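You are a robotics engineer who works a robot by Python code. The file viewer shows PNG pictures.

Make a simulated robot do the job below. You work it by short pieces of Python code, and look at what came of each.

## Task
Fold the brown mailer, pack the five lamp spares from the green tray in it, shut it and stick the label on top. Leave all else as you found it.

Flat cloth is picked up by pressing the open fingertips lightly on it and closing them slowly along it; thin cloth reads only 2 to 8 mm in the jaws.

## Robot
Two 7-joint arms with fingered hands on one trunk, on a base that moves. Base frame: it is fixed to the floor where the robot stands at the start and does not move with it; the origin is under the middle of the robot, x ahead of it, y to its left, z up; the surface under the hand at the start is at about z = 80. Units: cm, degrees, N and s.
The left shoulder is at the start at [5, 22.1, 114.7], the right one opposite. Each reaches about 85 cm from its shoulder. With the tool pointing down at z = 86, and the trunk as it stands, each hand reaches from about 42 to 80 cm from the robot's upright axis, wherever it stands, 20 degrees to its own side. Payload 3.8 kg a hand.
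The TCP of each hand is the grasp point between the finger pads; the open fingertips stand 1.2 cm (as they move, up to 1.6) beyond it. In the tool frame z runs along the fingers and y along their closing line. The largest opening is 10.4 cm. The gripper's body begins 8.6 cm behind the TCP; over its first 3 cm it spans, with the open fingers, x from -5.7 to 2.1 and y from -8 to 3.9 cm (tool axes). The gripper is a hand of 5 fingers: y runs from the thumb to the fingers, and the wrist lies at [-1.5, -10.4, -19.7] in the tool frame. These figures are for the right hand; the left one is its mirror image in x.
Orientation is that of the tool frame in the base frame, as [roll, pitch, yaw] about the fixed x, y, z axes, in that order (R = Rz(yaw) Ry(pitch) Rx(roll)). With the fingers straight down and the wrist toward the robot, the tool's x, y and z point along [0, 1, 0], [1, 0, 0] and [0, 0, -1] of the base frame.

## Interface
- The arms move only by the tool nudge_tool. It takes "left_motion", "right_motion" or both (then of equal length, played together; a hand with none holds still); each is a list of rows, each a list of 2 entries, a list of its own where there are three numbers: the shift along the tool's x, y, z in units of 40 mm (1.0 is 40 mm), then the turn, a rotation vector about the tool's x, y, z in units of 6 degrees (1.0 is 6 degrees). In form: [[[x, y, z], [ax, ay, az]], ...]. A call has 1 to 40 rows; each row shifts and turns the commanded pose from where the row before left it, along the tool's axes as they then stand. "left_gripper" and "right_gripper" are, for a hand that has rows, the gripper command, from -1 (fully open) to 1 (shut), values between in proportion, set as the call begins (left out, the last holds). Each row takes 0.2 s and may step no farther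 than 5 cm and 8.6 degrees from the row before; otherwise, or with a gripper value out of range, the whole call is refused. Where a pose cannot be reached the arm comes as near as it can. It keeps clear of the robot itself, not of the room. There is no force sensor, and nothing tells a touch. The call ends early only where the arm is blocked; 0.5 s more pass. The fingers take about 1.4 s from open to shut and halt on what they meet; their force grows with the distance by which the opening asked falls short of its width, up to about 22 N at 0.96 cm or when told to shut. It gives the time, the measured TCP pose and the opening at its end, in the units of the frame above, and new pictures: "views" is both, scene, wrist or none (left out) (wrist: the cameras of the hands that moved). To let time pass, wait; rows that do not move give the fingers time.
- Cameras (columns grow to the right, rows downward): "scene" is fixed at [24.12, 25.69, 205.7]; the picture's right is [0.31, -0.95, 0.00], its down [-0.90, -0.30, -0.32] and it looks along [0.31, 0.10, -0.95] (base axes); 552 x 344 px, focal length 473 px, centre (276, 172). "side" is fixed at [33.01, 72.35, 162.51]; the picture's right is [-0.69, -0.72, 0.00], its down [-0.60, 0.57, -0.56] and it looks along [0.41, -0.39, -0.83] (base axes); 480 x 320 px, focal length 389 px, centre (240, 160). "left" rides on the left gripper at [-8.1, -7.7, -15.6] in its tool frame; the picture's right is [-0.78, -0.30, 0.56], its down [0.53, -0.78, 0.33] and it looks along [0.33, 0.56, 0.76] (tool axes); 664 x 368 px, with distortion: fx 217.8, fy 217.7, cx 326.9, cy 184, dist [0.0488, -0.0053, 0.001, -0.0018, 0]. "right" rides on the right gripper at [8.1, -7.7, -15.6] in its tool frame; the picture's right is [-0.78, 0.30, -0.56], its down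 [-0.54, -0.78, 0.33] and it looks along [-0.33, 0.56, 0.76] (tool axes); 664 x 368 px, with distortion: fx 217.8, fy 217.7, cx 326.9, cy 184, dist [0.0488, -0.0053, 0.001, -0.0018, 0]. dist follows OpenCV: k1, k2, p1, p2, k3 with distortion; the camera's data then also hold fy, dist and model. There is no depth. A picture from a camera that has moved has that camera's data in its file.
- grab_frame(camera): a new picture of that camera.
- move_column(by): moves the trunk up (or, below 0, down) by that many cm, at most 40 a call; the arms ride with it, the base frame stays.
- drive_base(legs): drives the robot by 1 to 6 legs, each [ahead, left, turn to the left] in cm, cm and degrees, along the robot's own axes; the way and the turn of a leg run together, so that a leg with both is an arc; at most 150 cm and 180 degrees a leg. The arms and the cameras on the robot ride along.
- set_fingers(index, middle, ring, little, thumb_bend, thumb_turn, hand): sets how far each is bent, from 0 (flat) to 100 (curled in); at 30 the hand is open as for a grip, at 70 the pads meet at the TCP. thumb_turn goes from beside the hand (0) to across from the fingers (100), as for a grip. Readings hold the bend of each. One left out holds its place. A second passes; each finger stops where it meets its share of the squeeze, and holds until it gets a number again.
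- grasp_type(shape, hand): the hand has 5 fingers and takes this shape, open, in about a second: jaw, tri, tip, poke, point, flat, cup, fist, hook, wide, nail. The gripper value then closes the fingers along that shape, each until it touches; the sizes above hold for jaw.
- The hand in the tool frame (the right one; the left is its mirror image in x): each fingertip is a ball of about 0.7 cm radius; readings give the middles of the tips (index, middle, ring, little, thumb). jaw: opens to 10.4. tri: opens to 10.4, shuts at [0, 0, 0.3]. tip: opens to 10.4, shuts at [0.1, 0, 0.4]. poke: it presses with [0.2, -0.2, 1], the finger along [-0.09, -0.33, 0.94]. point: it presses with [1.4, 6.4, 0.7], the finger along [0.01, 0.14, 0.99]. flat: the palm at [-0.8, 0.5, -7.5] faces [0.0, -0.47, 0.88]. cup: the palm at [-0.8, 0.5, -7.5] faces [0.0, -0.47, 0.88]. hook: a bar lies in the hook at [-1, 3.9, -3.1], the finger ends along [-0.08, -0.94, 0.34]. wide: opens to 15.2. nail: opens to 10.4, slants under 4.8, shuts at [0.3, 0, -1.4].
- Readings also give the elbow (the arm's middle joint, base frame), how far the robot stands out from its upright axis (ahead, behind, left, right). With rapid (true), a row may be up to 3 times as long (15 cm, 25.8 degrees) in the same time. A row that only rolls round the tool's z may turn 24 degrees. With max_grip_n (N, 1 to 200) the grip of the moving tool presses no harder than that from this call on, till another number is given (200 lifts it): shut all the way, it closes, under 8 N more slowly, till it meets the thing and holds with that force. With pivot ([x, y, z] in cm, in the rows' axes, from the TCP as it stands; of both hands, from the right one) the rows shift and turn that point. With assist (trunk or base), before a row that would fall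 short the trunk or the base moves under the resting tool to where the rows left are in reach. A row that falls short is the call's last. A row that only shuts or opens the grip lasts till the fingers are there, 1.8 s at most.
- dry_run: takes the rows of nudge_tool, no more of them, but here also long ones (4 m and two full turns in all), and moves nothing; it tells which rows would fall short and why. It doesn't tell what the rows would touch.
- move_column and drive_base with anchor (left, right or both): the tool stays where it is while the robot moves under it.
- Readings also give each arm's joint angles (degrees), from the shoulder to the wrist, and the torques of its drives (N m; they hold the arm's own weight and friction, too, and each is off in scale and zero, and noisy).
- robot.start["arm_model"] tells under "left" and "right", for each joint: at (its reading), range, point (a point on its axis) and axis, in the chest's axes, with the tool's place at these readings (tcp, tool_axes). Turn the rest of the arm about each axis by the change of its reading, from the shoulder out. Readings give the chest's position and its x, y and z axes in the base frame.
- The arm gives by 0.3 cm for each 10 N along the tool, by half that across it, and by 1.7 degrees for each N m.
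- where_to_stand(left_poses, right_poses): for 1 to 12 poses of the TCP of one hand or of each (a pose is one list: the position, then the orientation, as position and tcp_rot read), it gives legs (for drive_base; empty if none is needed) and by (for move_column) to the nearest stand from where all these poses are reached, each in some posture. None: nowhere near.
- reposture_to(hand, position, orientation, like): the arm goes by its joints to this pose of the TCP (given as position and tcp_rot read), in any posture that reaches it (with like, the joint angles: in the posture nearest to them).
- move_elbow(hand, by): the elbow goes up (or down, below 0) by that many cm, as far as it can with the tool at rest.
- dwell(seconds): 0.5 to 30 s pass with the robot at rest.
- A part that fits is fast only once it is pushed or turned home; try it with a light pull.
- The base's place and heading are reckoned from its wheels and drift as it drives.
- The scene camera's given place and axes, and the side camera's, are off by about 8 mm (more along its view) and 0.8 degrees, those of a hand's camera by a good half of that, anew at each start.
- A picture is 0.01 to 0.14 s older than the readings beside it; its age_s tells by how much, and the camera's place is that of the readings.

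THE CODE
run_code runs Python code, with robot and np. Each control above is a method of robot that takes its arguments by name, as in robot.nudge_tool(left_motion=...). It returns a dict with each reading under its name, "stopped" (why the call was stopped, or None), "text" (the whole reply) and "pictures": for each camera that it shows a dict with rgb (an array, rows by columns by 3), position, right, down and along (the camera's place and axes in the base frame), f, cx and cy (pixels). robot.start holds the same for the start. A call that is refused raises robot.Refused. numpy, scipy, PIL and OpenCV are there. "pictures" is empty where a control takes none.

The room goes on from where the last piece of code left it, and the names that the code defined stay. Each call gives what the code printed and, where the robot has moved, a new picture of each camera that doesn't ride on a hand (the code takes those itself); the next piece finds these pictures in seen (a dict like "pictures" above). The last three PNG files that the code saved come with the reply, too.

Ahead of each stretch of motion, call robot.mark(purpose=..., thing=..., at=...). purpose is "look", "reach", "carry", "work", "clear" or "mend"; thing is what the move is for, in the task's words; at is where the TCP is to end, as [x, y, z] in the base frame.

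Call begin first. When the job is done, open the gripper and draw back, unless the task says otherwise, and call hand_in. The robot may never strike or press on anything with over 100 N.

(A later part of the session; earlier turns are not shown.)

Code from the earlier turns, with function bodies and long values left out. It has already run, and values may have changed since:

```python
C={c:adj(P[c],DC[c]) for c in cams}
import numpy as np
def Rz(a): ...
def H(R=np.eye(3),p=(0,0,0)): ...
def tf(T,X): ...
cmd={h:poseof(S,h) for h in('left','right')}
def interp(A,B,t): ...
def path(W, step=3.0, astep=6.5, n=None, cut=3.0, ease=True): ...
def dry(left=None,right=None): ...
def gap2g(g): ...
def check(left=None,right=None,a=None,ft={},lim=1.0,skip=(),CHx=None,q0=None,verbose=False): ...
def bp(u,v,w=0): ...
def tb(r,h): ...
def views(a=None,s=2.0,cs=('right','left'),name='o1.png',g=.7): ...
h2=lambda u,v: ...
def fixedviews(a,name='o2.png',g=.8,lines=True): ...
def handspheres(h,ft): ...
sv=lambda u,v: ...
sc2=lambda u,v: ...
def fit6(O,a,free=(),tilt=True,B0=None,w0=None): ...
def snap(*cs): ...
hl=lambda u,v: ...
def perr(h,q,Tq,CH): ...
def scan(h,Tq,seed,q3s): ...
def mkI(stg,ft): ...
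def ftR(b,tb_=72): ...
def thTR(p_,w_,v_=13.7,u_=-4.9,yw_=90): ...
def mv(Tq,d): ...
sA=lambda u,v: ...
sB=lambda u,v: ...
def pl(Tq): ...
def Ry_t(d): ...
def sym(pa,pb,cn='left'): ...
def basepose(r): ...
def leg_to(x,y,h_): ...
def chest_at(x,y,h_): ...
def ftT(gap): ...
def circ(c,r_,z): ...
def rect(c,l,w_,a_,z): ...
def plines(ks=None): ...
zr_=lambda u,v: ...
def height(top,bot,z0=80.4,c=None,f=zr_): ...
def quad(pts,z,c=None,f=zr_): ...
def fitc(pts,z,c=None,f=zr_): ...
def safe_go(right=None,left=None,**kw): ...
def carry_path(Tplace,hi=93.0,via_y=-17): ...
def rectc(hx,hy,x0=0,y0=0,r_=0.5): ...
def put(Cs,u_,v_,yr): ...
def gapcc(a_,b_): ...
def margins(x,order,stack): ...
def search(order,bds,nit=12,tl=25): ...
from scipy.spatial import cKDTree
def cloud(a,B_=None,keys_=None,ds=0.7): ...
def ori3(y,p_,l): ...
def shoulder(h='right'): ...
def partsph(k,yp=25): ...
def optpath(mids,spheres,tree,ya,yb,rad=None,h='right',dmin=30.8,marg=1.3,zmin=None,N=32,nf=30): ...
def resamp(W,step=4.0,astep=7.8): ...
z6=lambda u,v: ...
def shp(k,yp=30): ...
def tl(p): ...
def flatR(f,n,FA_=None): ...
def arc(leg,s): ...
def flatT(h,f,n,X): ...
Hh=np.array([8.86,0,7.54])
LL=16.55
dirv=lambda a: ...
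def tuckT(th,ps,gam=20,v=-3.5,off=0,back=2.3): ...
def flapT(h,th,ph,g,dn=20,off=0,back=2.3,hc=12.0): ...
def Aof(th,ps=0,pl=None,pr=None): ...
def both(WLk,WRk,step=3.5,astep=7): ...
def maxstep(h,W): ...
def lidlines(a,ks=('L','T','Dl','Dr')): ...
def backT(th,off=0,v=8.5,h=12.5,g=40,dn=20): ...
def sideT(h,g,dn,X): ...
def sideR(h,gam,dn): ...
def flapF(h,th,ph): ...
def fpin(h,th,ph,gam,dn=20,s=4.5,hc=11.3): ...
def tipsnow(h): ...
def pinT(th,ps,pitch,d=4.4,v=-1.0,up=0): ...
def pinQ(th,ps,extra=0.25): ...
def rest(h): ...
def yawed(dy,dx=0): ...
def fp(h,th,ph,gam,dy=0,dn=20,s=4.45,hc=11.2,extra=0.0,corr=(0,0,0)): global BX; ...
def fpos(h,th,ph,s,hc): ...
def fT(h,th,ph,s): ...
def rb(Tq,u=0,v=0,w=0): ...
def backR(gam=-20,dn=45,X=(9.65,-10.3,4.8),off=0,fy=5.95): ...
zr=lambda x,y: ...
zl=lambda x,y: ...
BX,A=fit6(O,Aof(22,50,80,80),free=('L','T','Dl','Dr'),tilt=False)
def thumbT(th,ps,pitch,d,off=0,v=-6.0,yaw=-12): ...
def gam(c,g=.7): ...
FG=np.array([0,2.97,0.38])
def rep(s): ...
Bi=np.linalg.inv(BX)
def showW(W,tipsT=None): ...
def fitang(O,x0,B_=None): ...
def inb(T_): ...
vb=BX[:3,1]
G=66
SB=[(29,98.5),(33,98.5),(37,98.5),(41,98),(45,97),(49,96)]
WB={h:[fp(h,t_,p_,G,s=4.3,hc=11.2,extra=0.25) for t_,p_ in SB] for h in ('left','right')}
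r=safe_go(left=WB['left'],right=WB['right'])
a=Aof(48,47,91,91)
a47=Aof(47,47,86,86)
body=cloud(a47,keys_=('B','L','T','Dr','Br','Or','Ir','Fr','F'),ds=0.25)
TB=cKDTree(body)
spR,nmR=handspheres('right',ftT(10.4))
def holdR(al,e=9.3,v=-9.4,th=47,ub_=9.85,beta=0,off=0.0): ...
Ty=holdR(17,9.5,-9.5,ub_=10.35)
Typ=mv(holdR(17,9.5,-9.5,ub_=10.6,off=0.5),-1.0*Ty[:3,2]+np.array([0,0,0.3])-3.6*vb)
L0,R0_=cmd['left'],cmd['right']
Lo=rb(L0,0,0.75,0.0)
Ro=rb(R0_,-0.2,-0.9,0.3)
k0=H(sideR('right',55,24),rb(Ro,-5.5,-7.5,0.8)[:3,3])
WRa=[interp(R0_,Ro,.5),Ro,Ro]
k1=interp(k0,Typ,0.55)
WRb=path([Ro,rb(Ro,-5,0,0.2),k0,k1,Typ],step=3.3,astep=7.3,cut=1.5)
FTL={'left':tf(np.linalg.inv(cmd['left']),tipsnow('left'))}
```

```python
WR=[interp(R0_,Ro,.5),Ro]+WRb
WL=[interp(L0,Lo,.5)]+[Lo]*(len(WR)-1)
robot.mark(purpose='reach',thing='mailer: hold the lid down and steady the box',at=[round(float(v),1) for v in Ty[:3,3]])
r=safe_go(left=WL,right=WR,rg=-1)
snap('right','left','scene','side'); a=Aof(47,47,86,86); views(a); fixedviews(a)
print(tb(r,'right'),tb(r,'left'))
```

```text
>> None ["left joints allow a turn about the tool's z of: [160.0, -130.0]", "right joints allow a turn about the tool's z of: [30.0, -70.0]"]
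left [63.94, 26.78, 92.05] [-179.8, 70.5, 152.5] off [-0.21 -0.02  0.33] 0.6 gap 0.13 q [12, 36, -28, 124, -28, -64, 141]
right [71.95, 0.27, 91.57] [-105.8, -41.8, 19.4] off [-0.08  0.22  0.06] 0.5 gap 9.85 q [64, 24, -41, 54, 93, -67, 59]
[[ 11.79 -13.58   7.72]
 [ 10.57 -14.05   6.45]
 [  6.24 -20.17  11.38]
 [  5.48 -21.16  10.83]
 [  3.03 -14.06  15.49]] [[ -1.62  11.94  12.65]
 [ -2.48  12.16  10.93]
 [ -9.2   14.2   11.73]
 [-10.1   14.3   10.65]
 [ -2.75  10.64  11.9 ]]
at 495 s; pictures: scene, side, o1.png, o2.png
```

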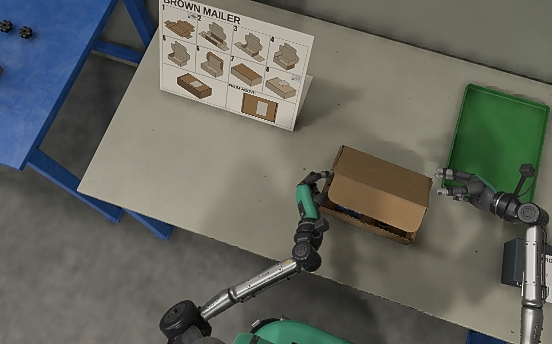

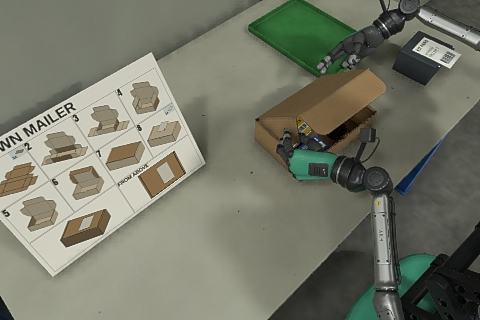

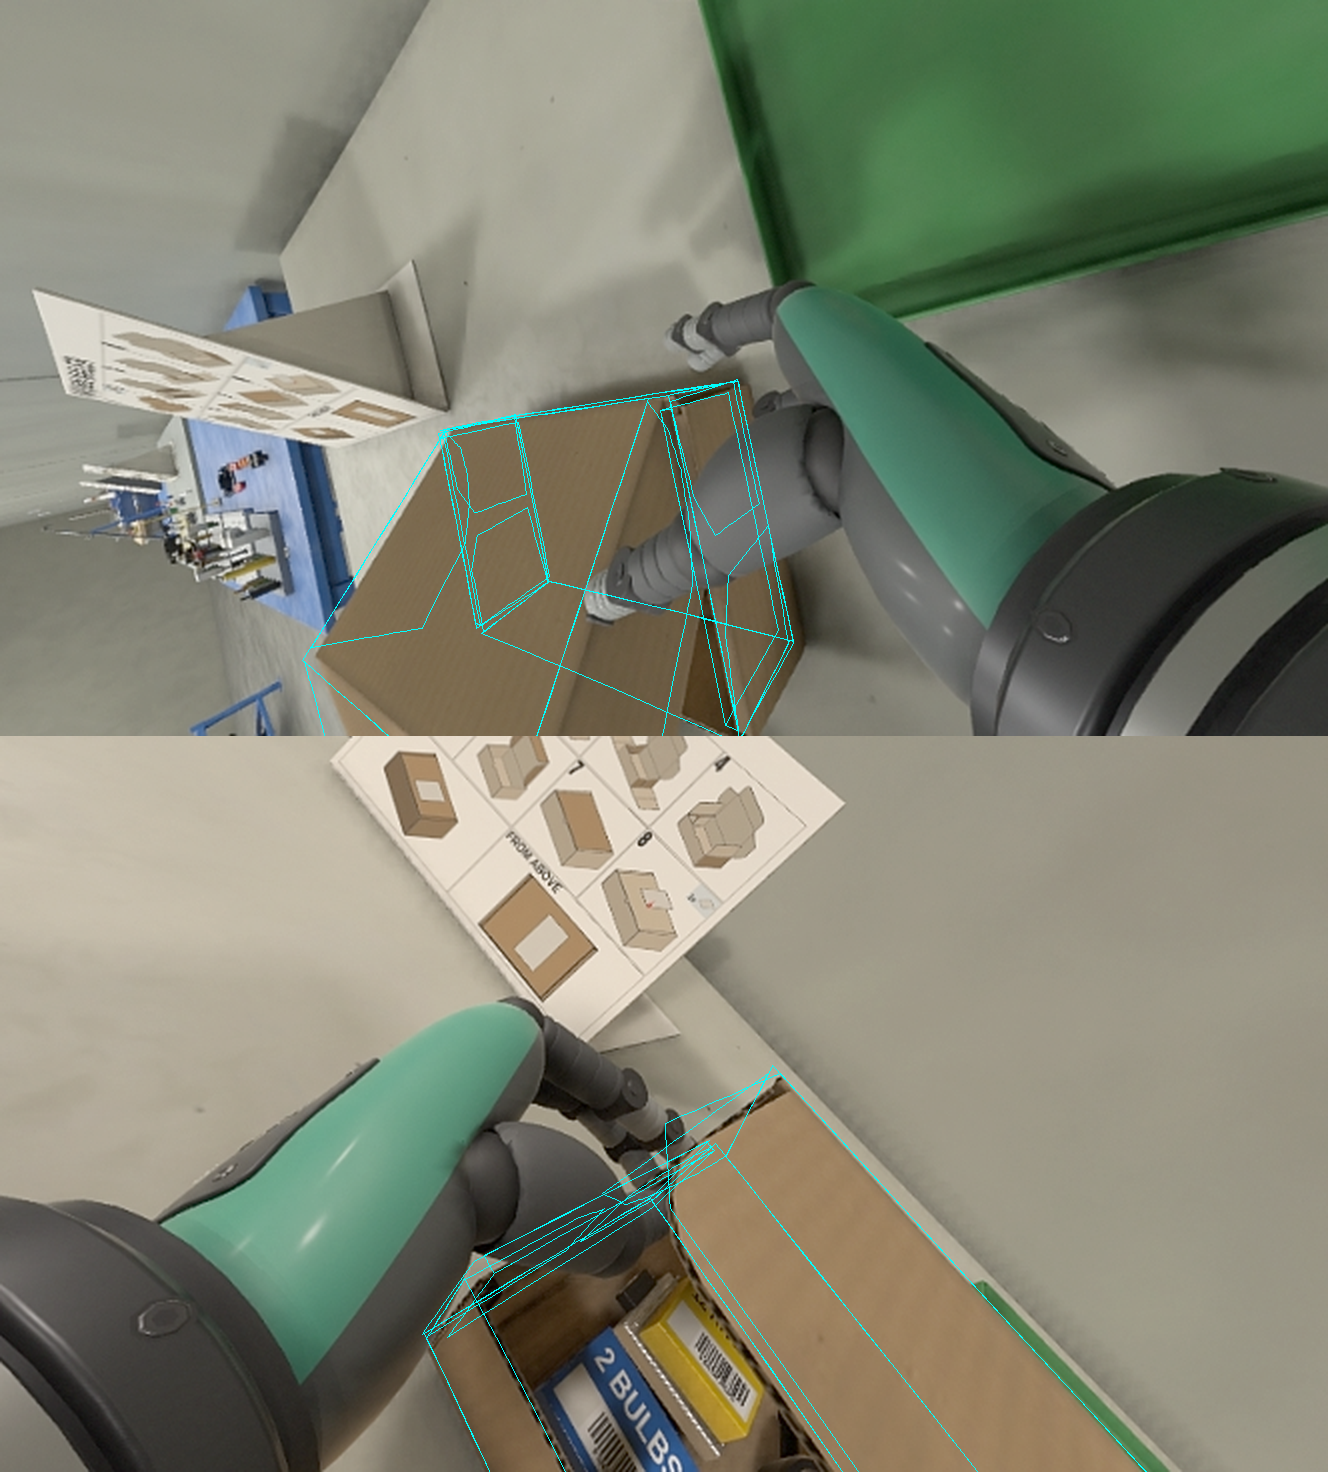

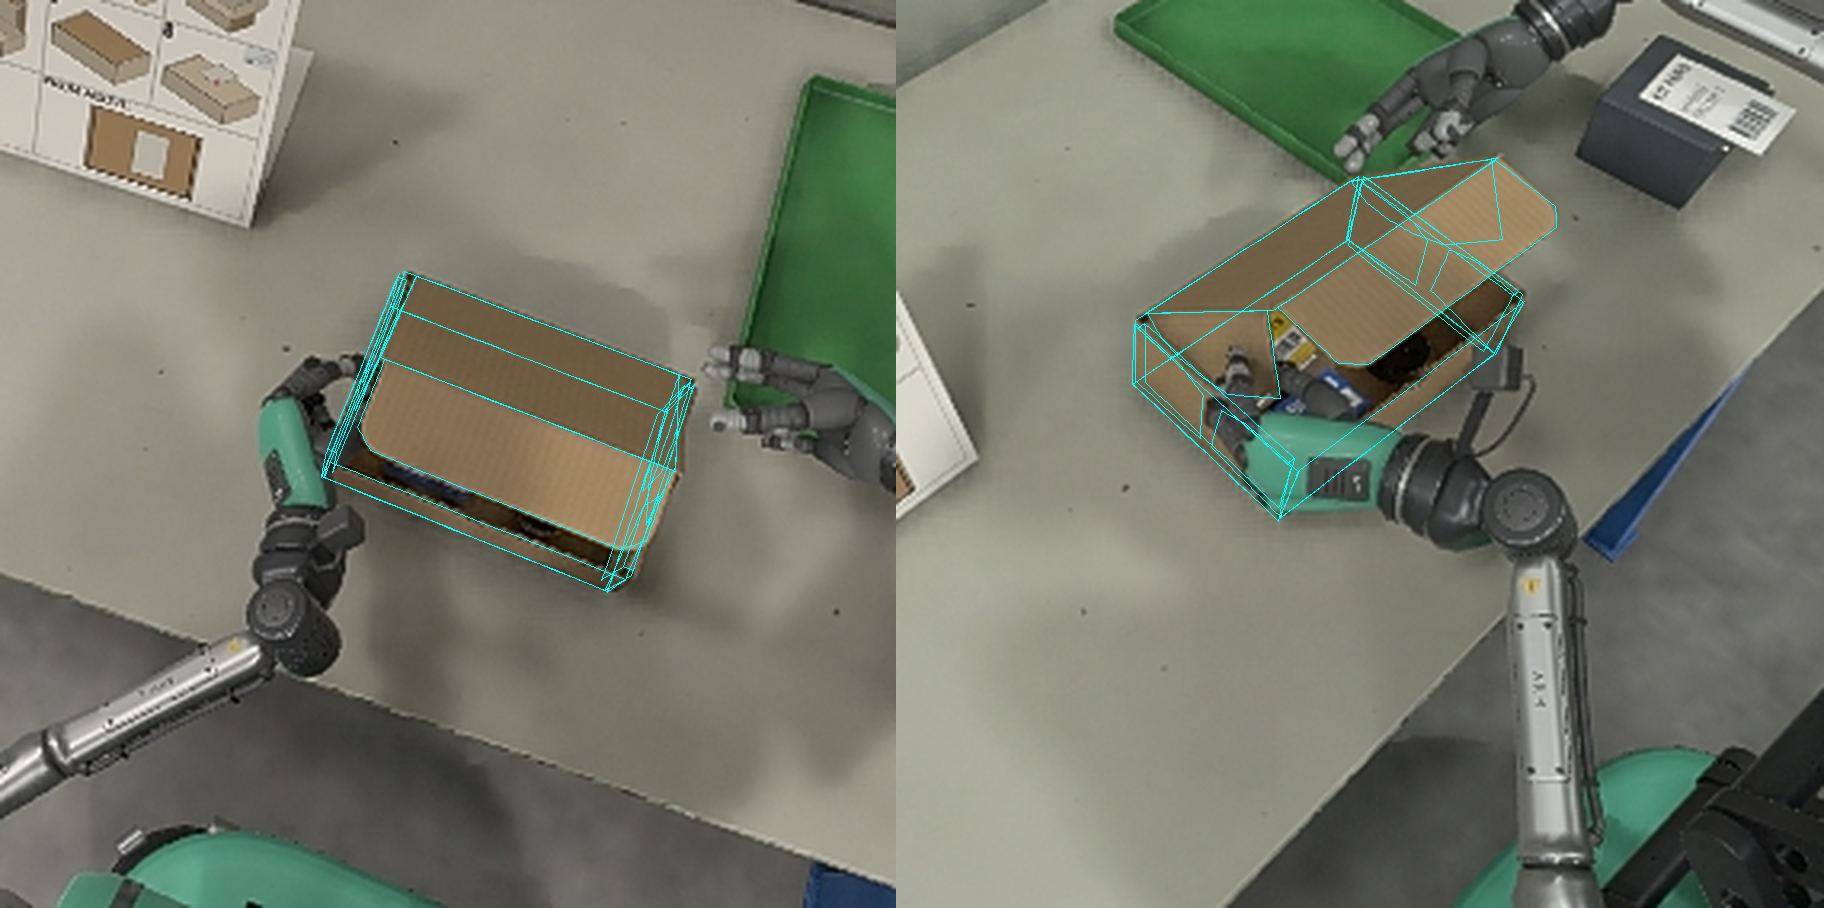

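```python
O=[('right',h2(748,384),'B',8.45,-12.6),('right',h2(805,643),'F',-8.45,-12.55),('right',h2(316,656),'L',32.55,11.45),('right',h2(445,432),'B',16,12.4),
   ('left',hl(783,1082),'L',32.55,11.45),('left',hl(483,1283),'F',-15.85,12.0),
   ('scene',sc2(684,473),'L',32.55,-11.45),('scene',sc2(697,381),'B',16,-12.4),('scene',sc2(404,272),'B',16,12.4),('scene',sc2(614,591),'F',-8.45,-12.55),('scene',sc2(323,479),'F',-8.45,12.55),
   ('side',sv(1499,155),'L',32.55,-11.45),('side',sv(1272,309),'L',32.55,11.45),('side',sv(1526,294),'F',-15.85,-12.55),('side',sv(1135,382),'B',8.45,12.7),('side',sv(1368,364),'T',39.5,9.0)]
B2,A2=fit6(O,Aof(47,47,86,86),free=('L','T'),tilt=False); print(A2['L']+A2['B']-90)
```

```text
fit [65.89 14.43 -4.48  0.   -0.    0.   50.85 56.61] ('L', 'T')
 res [[-0.3, -0.3], [-0.7, -0.1], [-0.7, 0.3], [-0.1, -0.5], [-0.1, -0.1], [0.1, 0.7], [-0.1, 0.1], [0.0, 0.0], [0.5, 0.0], [-0.2, 0.0], [0.4, -0.1], [0.2, 0.1], [0.2, -0.1], [0.1, 0.2], [0.1, -0.2], [0.2, 0.1]]
47.7245954416739
at 495 s; pictures: none, as the robot has not moved
```

```python
BX=H(Rz(-4.4),(65.75,14.45,80.2)); Bi=np.linalg.inv(BX); BX0=BX.copy(); ub=BX[:3,0]; vb=BX[:3,1]
Ty=holdR(17,9.5,-9.5,th=47.5,ub_=10.4)
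Tm=mv(holdR(17,9.5,-9.5,th=47.5,ub_=10.55,off=0.45),-1.6*vb)
Tm2=mv(holdR(17,9.5,-9.5,th=47.5,ub_=10.5,off=0.25),-0.3*vb)
W=[interp(cmd['right'],Tm,.45),Tm,Tm2,Ty]
r=safe_go(right=W)
snap('right','left','scene','side'); a=Aof(47.5,49,86,86); views(a); fixedviews(a)
print(tb(r,'right'))
```

```text
>> None ["right joints allow a turn about the tool's z of: [30.0, -80.0]"]
left [63.94, 26.78, 92.05] [-179.8, 70.5, 152.5] off [-0.21 -0.02  0.33] 0.6 gap 0.13 q [12, 36, -28, 124, -28, -64, 141]
right [71.28, 4.12, 90.58] [-104.7, -39.9, 18.1] off [-0.2   0.02  0.12] 0.3 gap 9.85 q [63, 21, -43, 57, 90, -65, 65]
[[ 10.78  -9.25   6.57]
 [  9.51  -9.71   5.34]
 [  5.35 -15.82  10.42]
 [  4.56 -16.81   9.9 ]
 [  2.3   -9.7   14.65]]
at 496 s; pictures: scene, side, o1.png, o2.png
```

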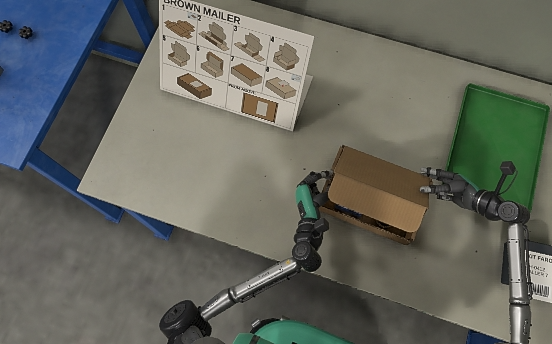

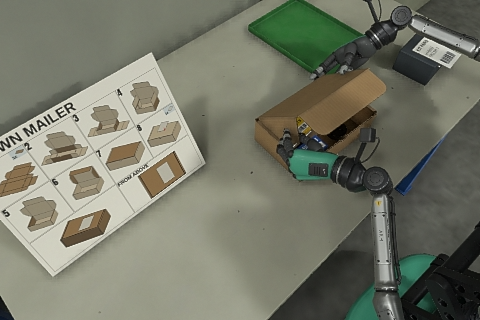

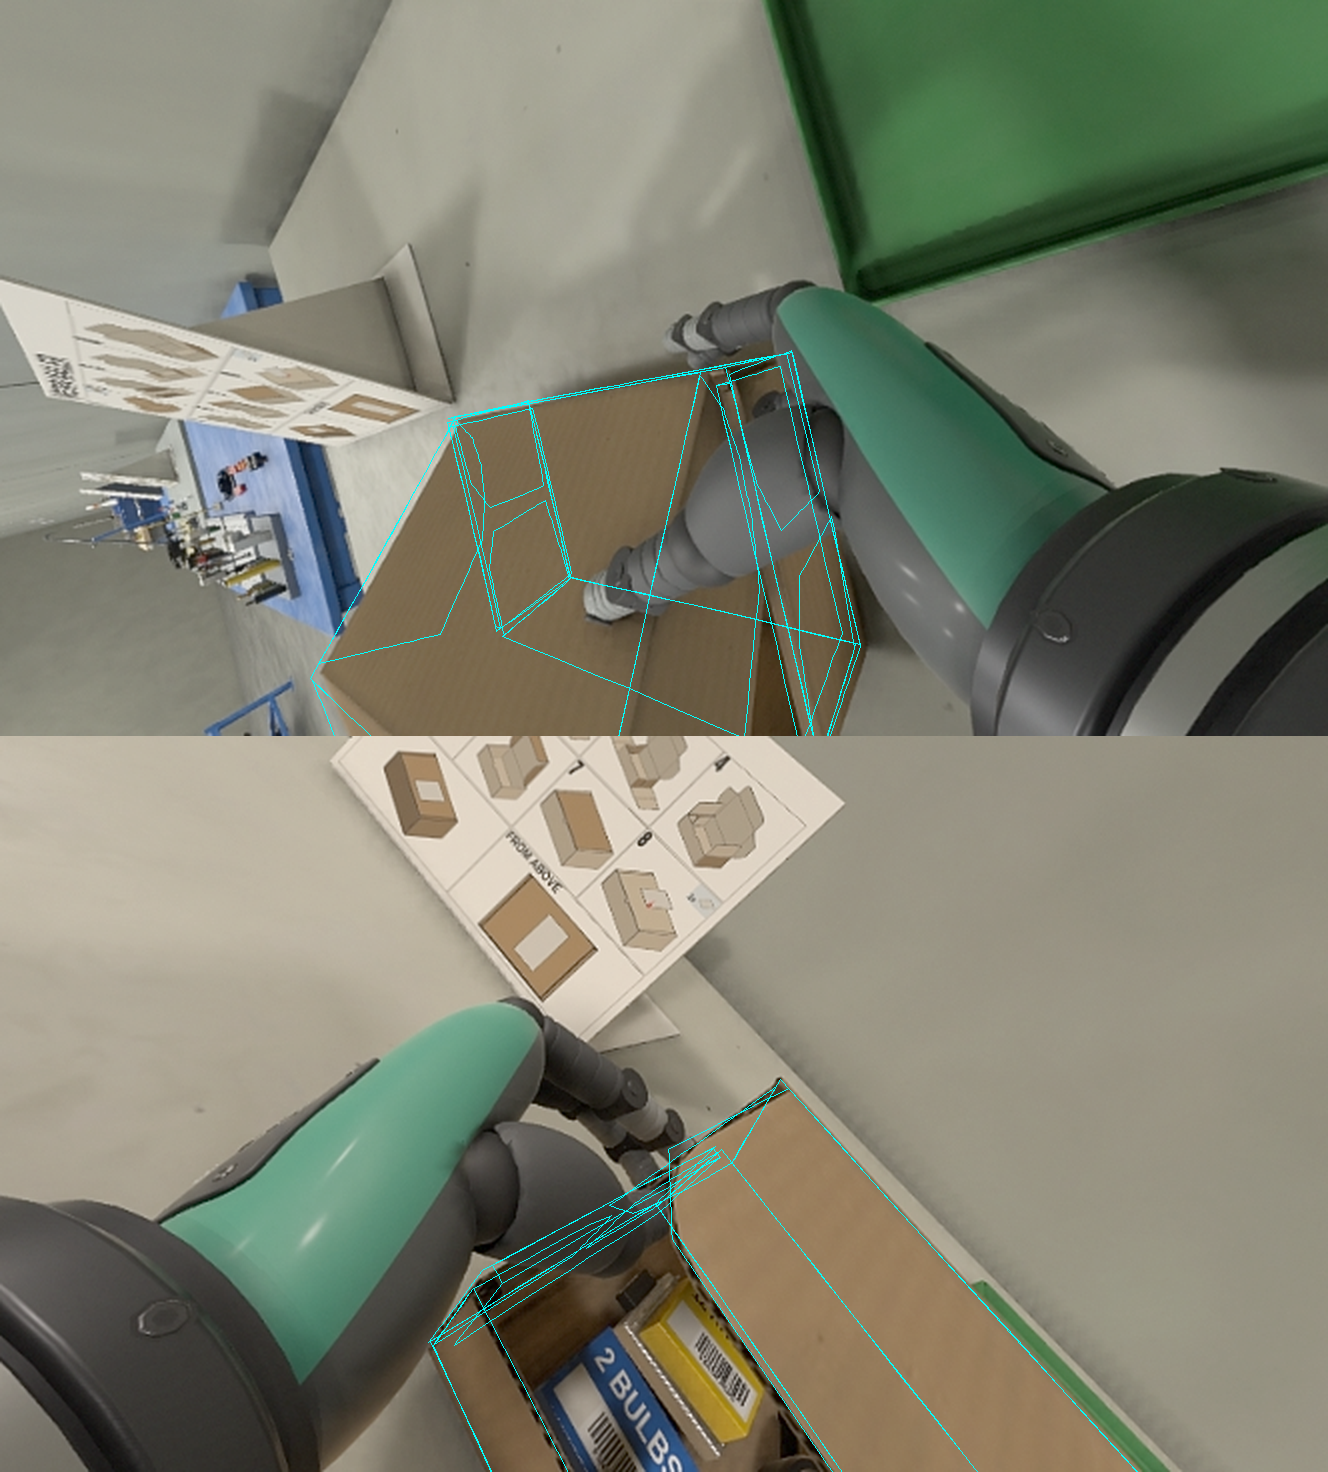

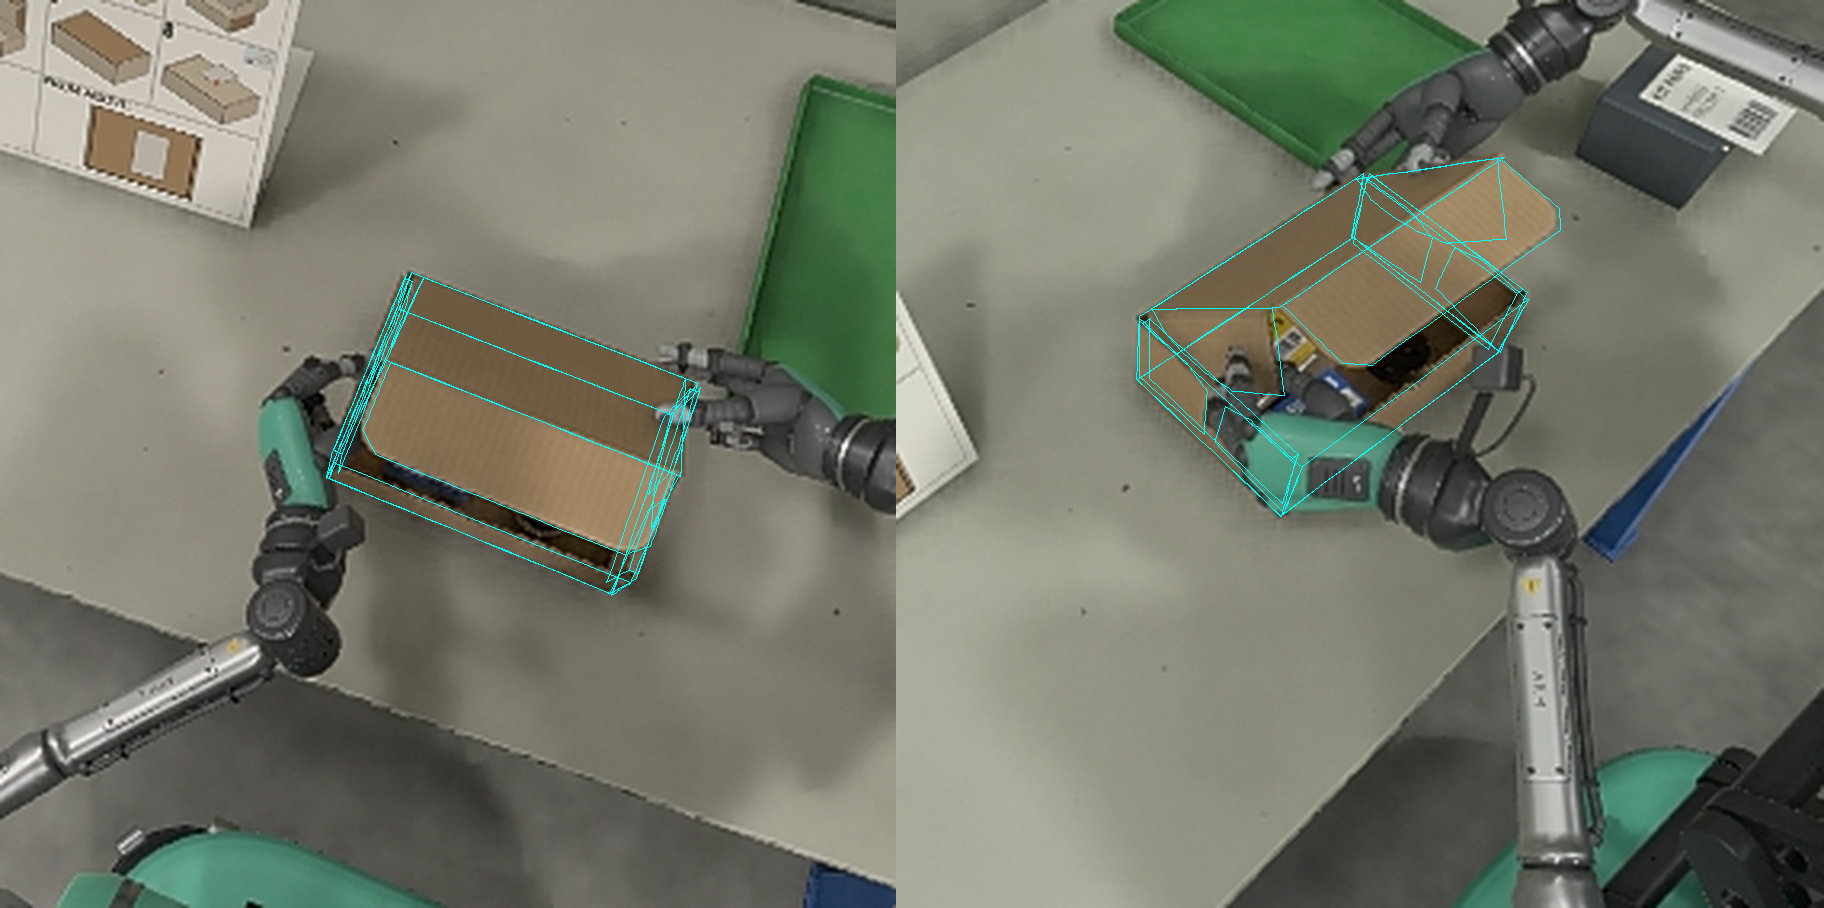

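```python
kw=dict(v=-7.0,yaw=-7)
def rep(s):
    Tq=thumbT(*s,**kw); F_=tf(Bi,tf(Tq,FG))-Hh; return 'f %.2f e %.1f'%(F_@dirv(s[0]-90)-0.85,LL-F_@dirv(s[0]))
PA=[(46.5,54,18,4.9),(46.5,65,18,4.75),(46.5,76,18,4.6),(46.8,87,18,4.45),(47.5,96,18.5,4.3),(49,102,19,4.2)]
PB=[(t_,p_,t_-31+(p_-101)*0.5,4.2) for t_,p_ in [(53,104),(57,104),(61,104)]]
for s in PA+PB: print(s,rep(s))
Tpre=thumbT(46,49,18,4.9,off=1.5,**kw)
L0=cmd['left']; Lo=rb(L0,-0.1,0.3,0.45)
k0=H(sideR('left',60,24),rb(Lo,-5.5,6.0,1.5)[:3,3])
k1=interp(k0,Tpre,0.35); k1[:3,3]=bp(-9.5,16.5,22.5); k2=interp(k0,Tpre,0.75); k2[:3,3]=bp(-7,3,25)
WLb=path([Lo,rb(Lo,-5,0,0.2),k0,k1,k2,Tpre],step=3.6,astep=7.5,cut=1.5)
WL=[interp(L0,Lo,.5),Lo,Lo]+WLb
WA=[thumbT(*s,**kw) for s in PA]; WBq=[thumbT(*s,**kw) for s in PB]
print(len(WL),maxstep('left',WL+WA+WBq)); print(dry(left=WL+WA+WBq)[:200])
FTx={'right':ftT(10.4),'left':ftT(4.5)*[-1,1,1]}
for th in (47,42): check(WL[2:],[cmd['right']]*len(WL[2:]),Aof(th,50,86,86),ft=FTx,lim=1.2)
spL,nmL=handspheres('left',FTx['left']); XR=tf(cmd['right'],spR[:,:3])
def hh(Tq):
    XL=tf(Tq,spL[:,:3]); D=np.linalg.norm(XL[:,None]-XR[None],axis=2)-spL[:,3][:,None]-spR[:,3][None]; i,j=np.unravel_index(D.argmin(),D.shape); return round(float(D.min()),1),str(nmL[i]),str(nmR[j])
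print([hh(T_) for T_ in [Tpre]+WA[-2:]+WBq])
```

```text
(46.5, 54, 18, 4.9) f 0.91 e -0.7
(46.5, 65, 18, 4.75) f 0.42 e 0.1
(46.5, 76, 18, 4.6) f 0.10 e 0.9
(46.8, 87, 18, 4.45) f -0.06 e 1.8
(47.5, 96, 18.5, 4.3) f -0.04 e 2.5
(49, 102, 19, 4.2) f -0.01 e 3.0
(53, 104, 23.5, 4.2) f 0.02 e 3.2
(57, 104, 27.5, 4.2) f 0.02 e 3.2
(61, 104, 31.5, 4.2) f 0.03 e 3.2
19 (np.float64(3.5), np.float64(7.4))
every row is in reach
left fingertips at the last pose, as now bent (base frame): [[60.6, 6.3, 93.8], [60.8, 8.2, 93.9], [56.7, 10.7, 99.3], [56.6, 12.0, 99.5], [59.3, 7.6, 93.1]]
rows 17 ik err {'left': np.float64(1.0), 'right': np.float64(0.0)} end q {'left': [73, 27, -60, 117, 25, -92, 60], 'right': [63, 21, -42, 56, 90, -65, 65]}
  r L/thumb_tip 0.02@16; r L/thumb 0.20@16; r B/middle_tip 0.21@0; r Dr/thumb 0.38@16; r B/middle 0.41@16; r Or/ring 0.69@0; r Sr/ring 0.69@0; r Br/middle 0.75@16; r Dr/ring 0.88@0; r Or/middle 1.02@0; r Ir/ring 1.06@0; r B/index 1.11@16; r Br/ring 1.13@0; r L/index 1.18@16
rows 17 ik err {'left': np.float64(1.0), 'right': np.float64(0.0)} end q {'left': [73, 27, -60, 117, 25, -92, 60], 'right': [63, 21, -42, 56, 90, -65, 65]}
  r L/thumb_tip -0.74@16; r L/thumb -0.62@16; r Dr/thumb -0.43@0; r B/middle_tip 0.21@0; r B/middle 0.41@16; l T/thumb_tip 0.48@16; r Or/ring 0.69@0; r Sr/ring 0.69@0; r Br/middle 0.75@16; r Dr/ring 0.86@0; r Or/middle 1.02@0; r Ir/ring 1.06@0; r B/index 1.11@16; r Br/ring 1.13@0; r Dr/thumb_tip 1.17@0; r L/index 1.18@16; l T/thumb 1.19@16
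[(8.1, 'index_tip', 'thumb_tip'), (3.2, 'index_tip', 'thumb_tip'), (2.7, 'index_tip', 'thumb_tip'), (2.8, 'index_tip', 'thumb_tip'), (3.2, 'index_tip', 'thumb_tip'), (3.6, 'index_tip', 'thumb_tip')]
at 496 s; pictures: scene, side
```

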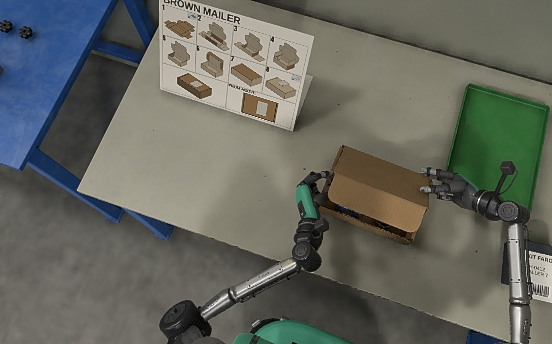

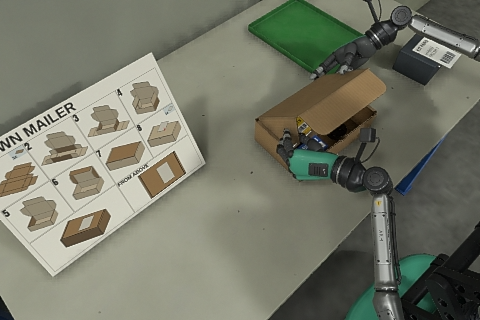

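```python
Tpre=thumbT(46,49,26,4.9,off=1.7,**kw)
k1=interp(k0,Tpre,0.35); k1[:3,3]=bp(-9.0,16.5,22.8); k2=interp(k0,Tpre,0.75); k2[:3,3]=bp(-6.8,3,25.3)
WLb=path([Lo,rb(Lo,-5,0,0.2),k0,k1,k2,Tpre],step=3.6,astep=7.5,cut=1.5)
WL=[interp(L0,Lo,.5),Lo,Lo]+WLb
for th in (47,42): check(WL[2:],None,Aof(th,50,86,86),ft=FTx,lim=1.0)
robot.mark(purpose='reach',thing='tuck of the mailer lid',at=[round(float(v),1) for v in Tpre[:3,3]])
r=safe_go(left=WL,right=[cmd['right']]*len(WL),lg=gap2g(4.5),max_grip_n=200)
snap('right','left','scene','side'); a=Aof(46,49,86,86); views(a); fixedviews(a)
print(tb(r,'right'),tb(r,'left'))
```

```text
rows 17 ik err {'left': np.float64(1.1), 'right': np.float64(0.0)} end q {'left': [69, 28, -60, 122, 15, -90, 61], 'right': [63, 21, -42, 56, 90, -65, 65]}
  r L/thumb_tip 0.02@16; r L/thumb 0.20@16; r B/middle_tip 0.21@0; r Dr/thumb 0.38@16; r B/middle 0.41@16; r Or/ring 0.69@0; r Sr/ring 0.69@0; r Br/middle 0.75@16; r Dr/ring 0.88@0
rows 17 ik err {'left': np.float64(1.1), 'right': np.float64(0.0)} end q {'left': [69, 28, -60, 122, 15, -90, 61], 'right': [63, 21, -42, 56, 90, -65, 65]}
  r L/thumb_tip -0.74@16; r L/thumb -0.62@16; r Dr/thumb -0.43@0; r B/middle_tip 0.21@0; r B/middle 0.41@16; r Or/ring 0.69@0; r Sr/ring 0.69@0; l T/thumb_tip 0.69@16; r Br/middle 0.75@16; r Dr/ring 0.86@0
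>> None ["left joints allow a turn about the tool's z of: [230.0, -30.0]", "right joints allow a turn about the tool's z of: [30.0, -80.0]"]
left [59.57, 7.43, 103.24] [153.8, -0.1, 78.6] off [-0.06 -0.15  0.26] 0.2 gap 4.45 q [68, 27, -59, 122, 14, -91, 60]
right [71.3, 4.15, 90.6] [-104.6, -39.7, 17.9] off [-0.18  0.05  0.14] 0.1 gap 9.39 q [63, 21, -43, 57, 90, -65, 65]
[[ 10.78  -9.23   6.57]
 [  9.51  -9.69   5.35]
 [  5.35 -15.79  10.44]
 [  4.56 -16.77   9.92]
 [  2.57  -9.68  14.5 ]] [[-2.91 -8.77 24.06]
 [-2.77 -7.05 24.01]
 [-8.31 -4.61 27.6 ]
 [-8.58 -3.48 28.26]
 [-8.25 -7.14 21.38]]
at 501 s; pictures: scene, side, o1.png, o2.png
```

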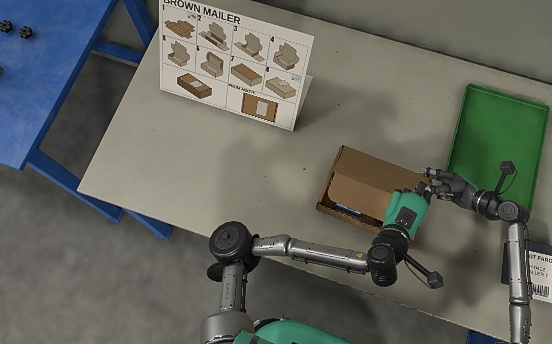

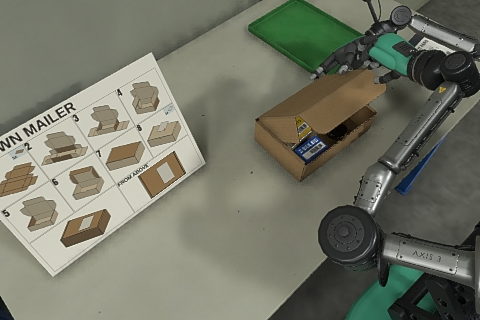

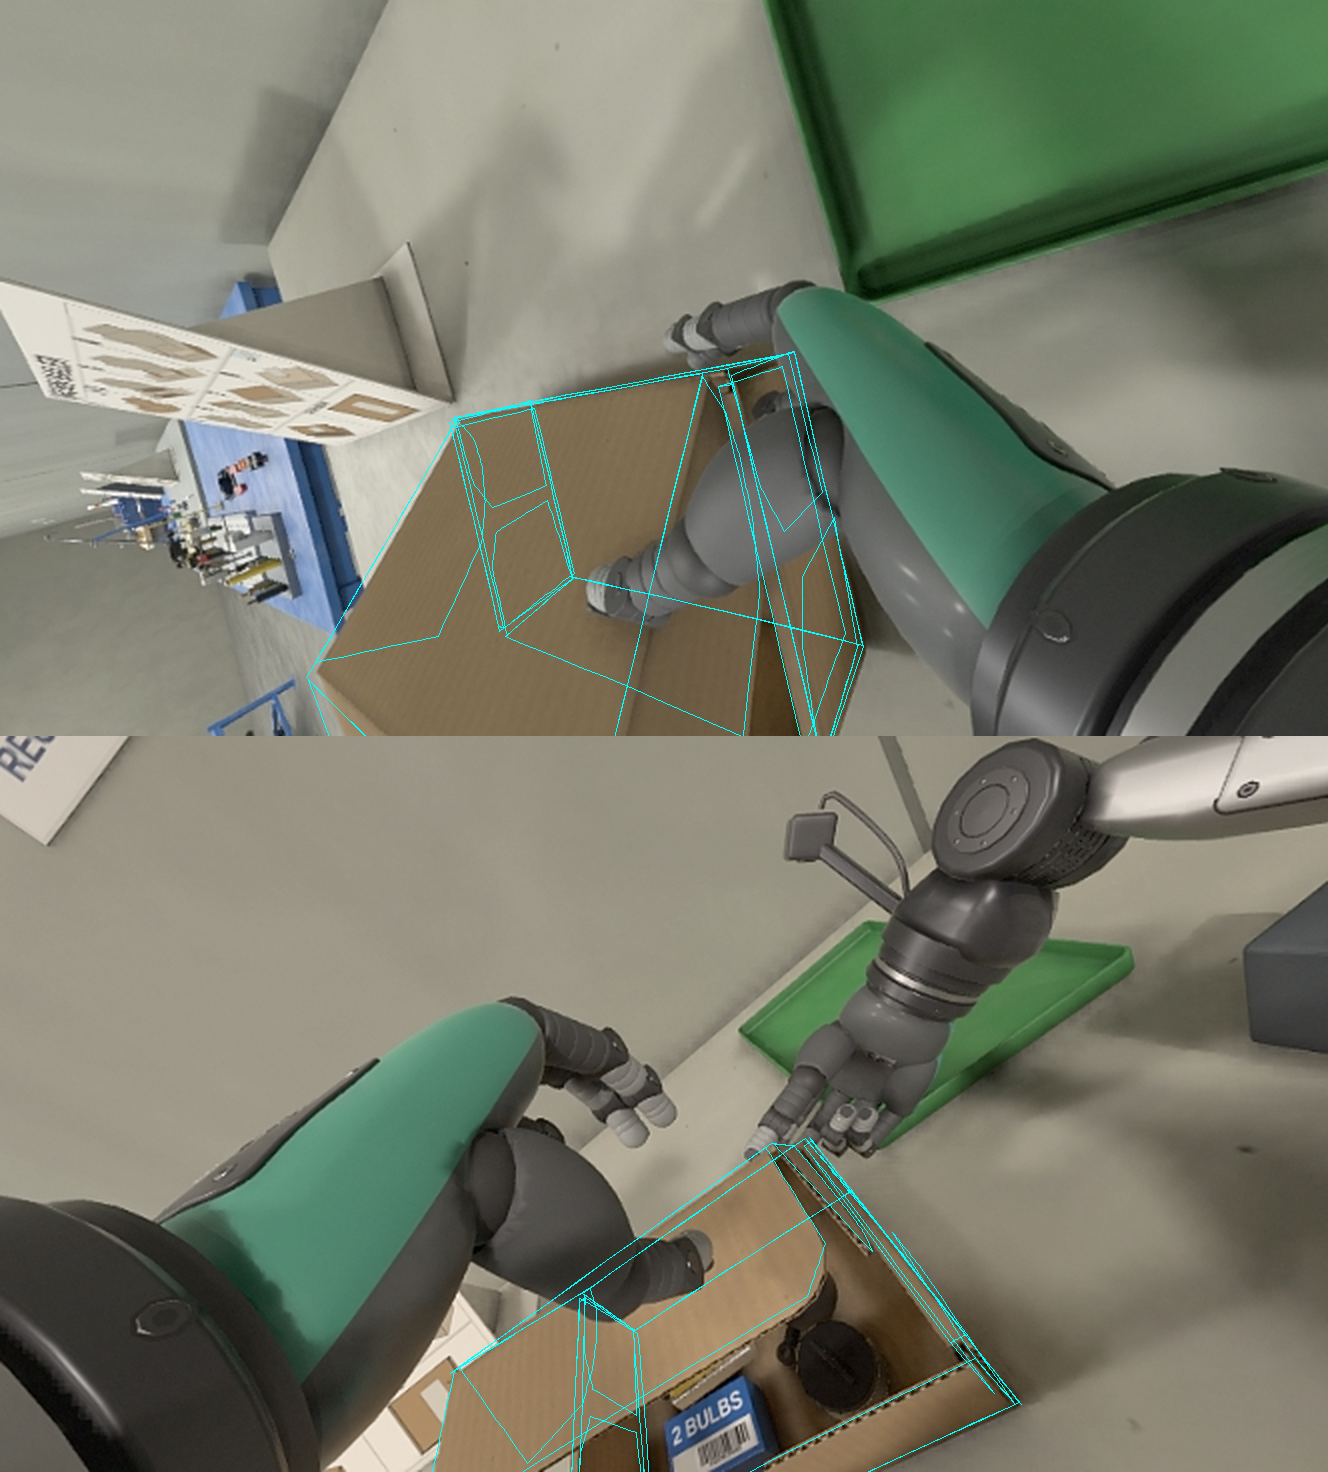

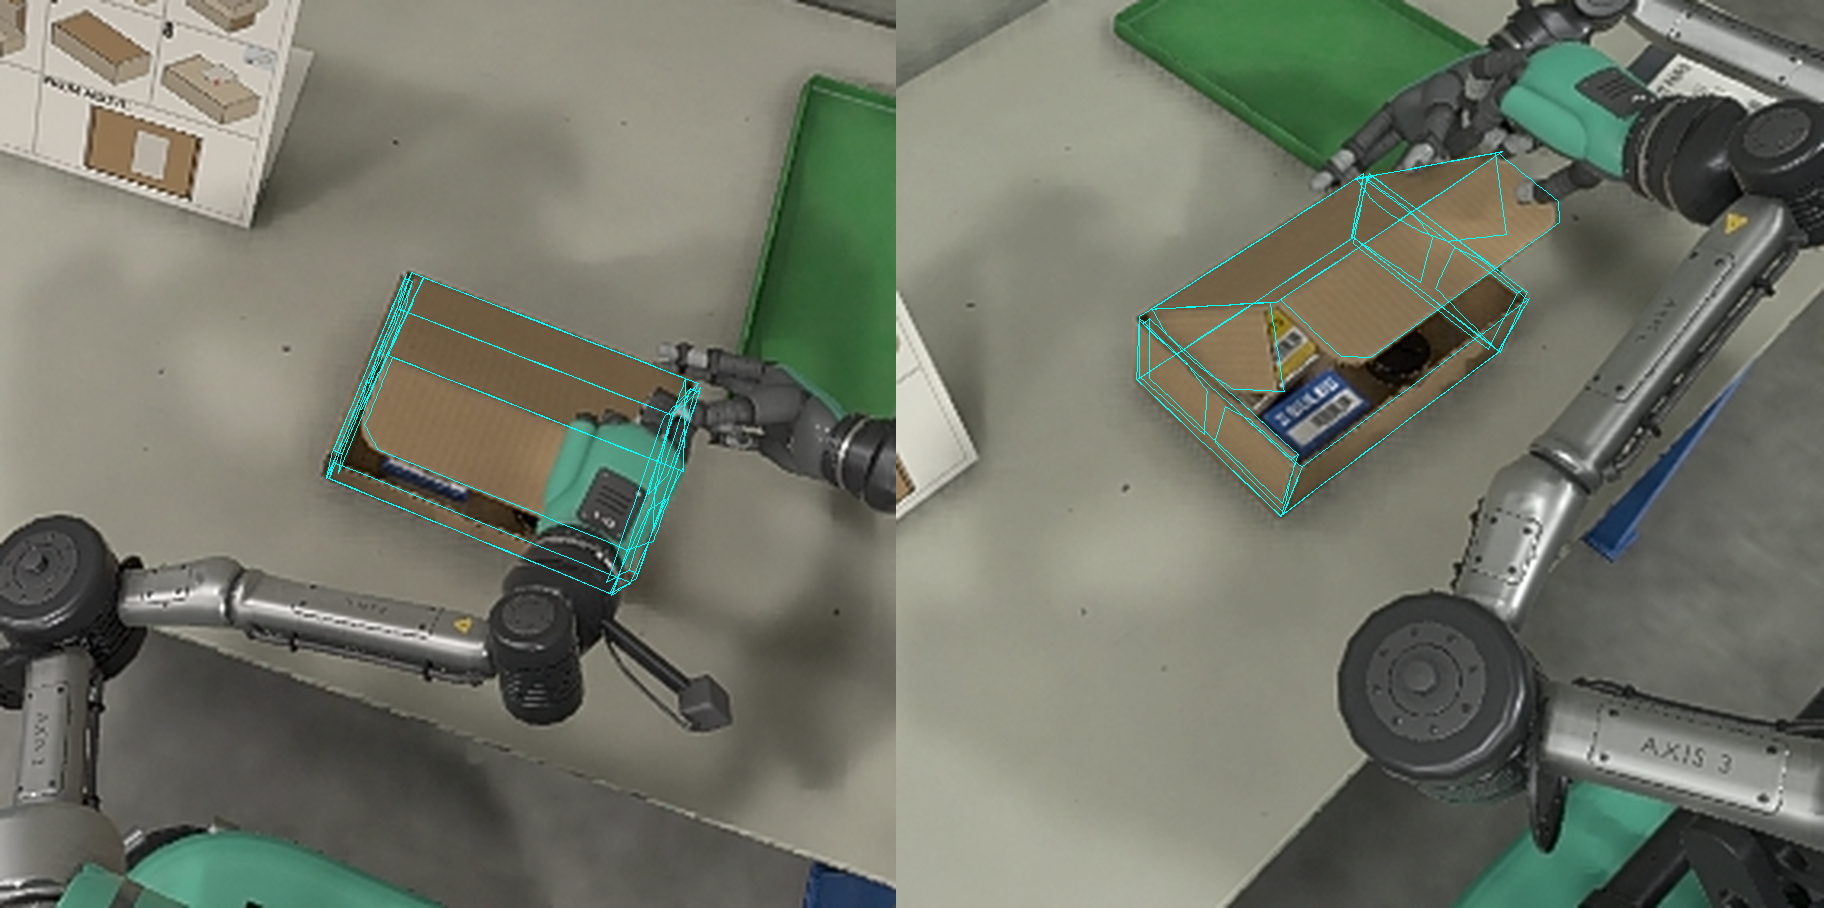

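```python
eL=np.array([0.05,0.1,-0.22])
def cT(*s,**k): return mv(thumbT(*s,**dict(kw,**k)),eL)
PA=[(46,53,26,4.9),(46,63,25.5,4.75),(46,73,24.5,4.6),(46.3,83,23,4.45),(46.8,92,21.5,4.33),(47.7,99,20.5,4.25),(49.5,103,20.5,4.2)]
for s in PA: print(s,rep(s))
WA=[cT(46,49,26,4.9,off=0.6)]+[cT(*s) for s in PA]
print(maxstep('left',WA))
robot.mark(purpose='work',thing='shut the mailer: tuck in behind the front wall',at=[round(float(v),1) for v in cT(70,101,39,4.2)[:3,3]])
r=safe_go(left=WA)
snap('right','left','scene','side'); a=Aof(49,100,86,86); views(a); fixedviews(a)
print(tb(r,'right'),tb(r,'left'))
```

```text
(46, 53, 26, 4.9) f 1.35 e -1.6
(46, 63, 25.5, 4.75) f 0.88 e -0.8
(46, 73, 24.5, 4.6) f 0.53 e 0.1
(46.3, 83, 23, 4.45) f 0.29 e 1.0
(46.8, 92, 21.5, 4.33) f 0.15 e 1.9
(47.7, 99, 20.5, 4.25) f 0.09 e 2.6
(49.5, 103, 20.5, 4.2) f 0.04 e 3.0
(np.float64(1.3), np.float64(1.5))
>> None ["left joints allow a turn about the tool's z of: [230.0, -50.0]"]
left [61.41, 7.51, 96.6] [159.7, 0.2, 78.6] off [-0.11 -0.01  0.31] 0.3 gap 4.57 q [64, 27, -61, 115, 14, -84, 60]
right [71.24, 4.16, 90.57] [-104.8, -40.0, 18.2] off [-0.24  0.06  0.11] 0.4 gap 9.97 q [63, 21, -43, 57, 90, -65, 65]
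[[ 10.74  -9.21   6.57]
 [  9.65  -9.69   5.37]
 [  5.31 -15.78  10.41]
 [  4.53 -16.77   9.89]
 [  2.2   -9.74  14.78]] [[-0.99 -8.55 17.13]
 [-0.86 -6.83 17.07]
 [-5.99 -4.43 21.24]
 [-6.2  -3.3  21.93]
 [-6.71 -6.81 15.  ]]
at 503 s; pictures: scene, side, o1.png, o2.png
```

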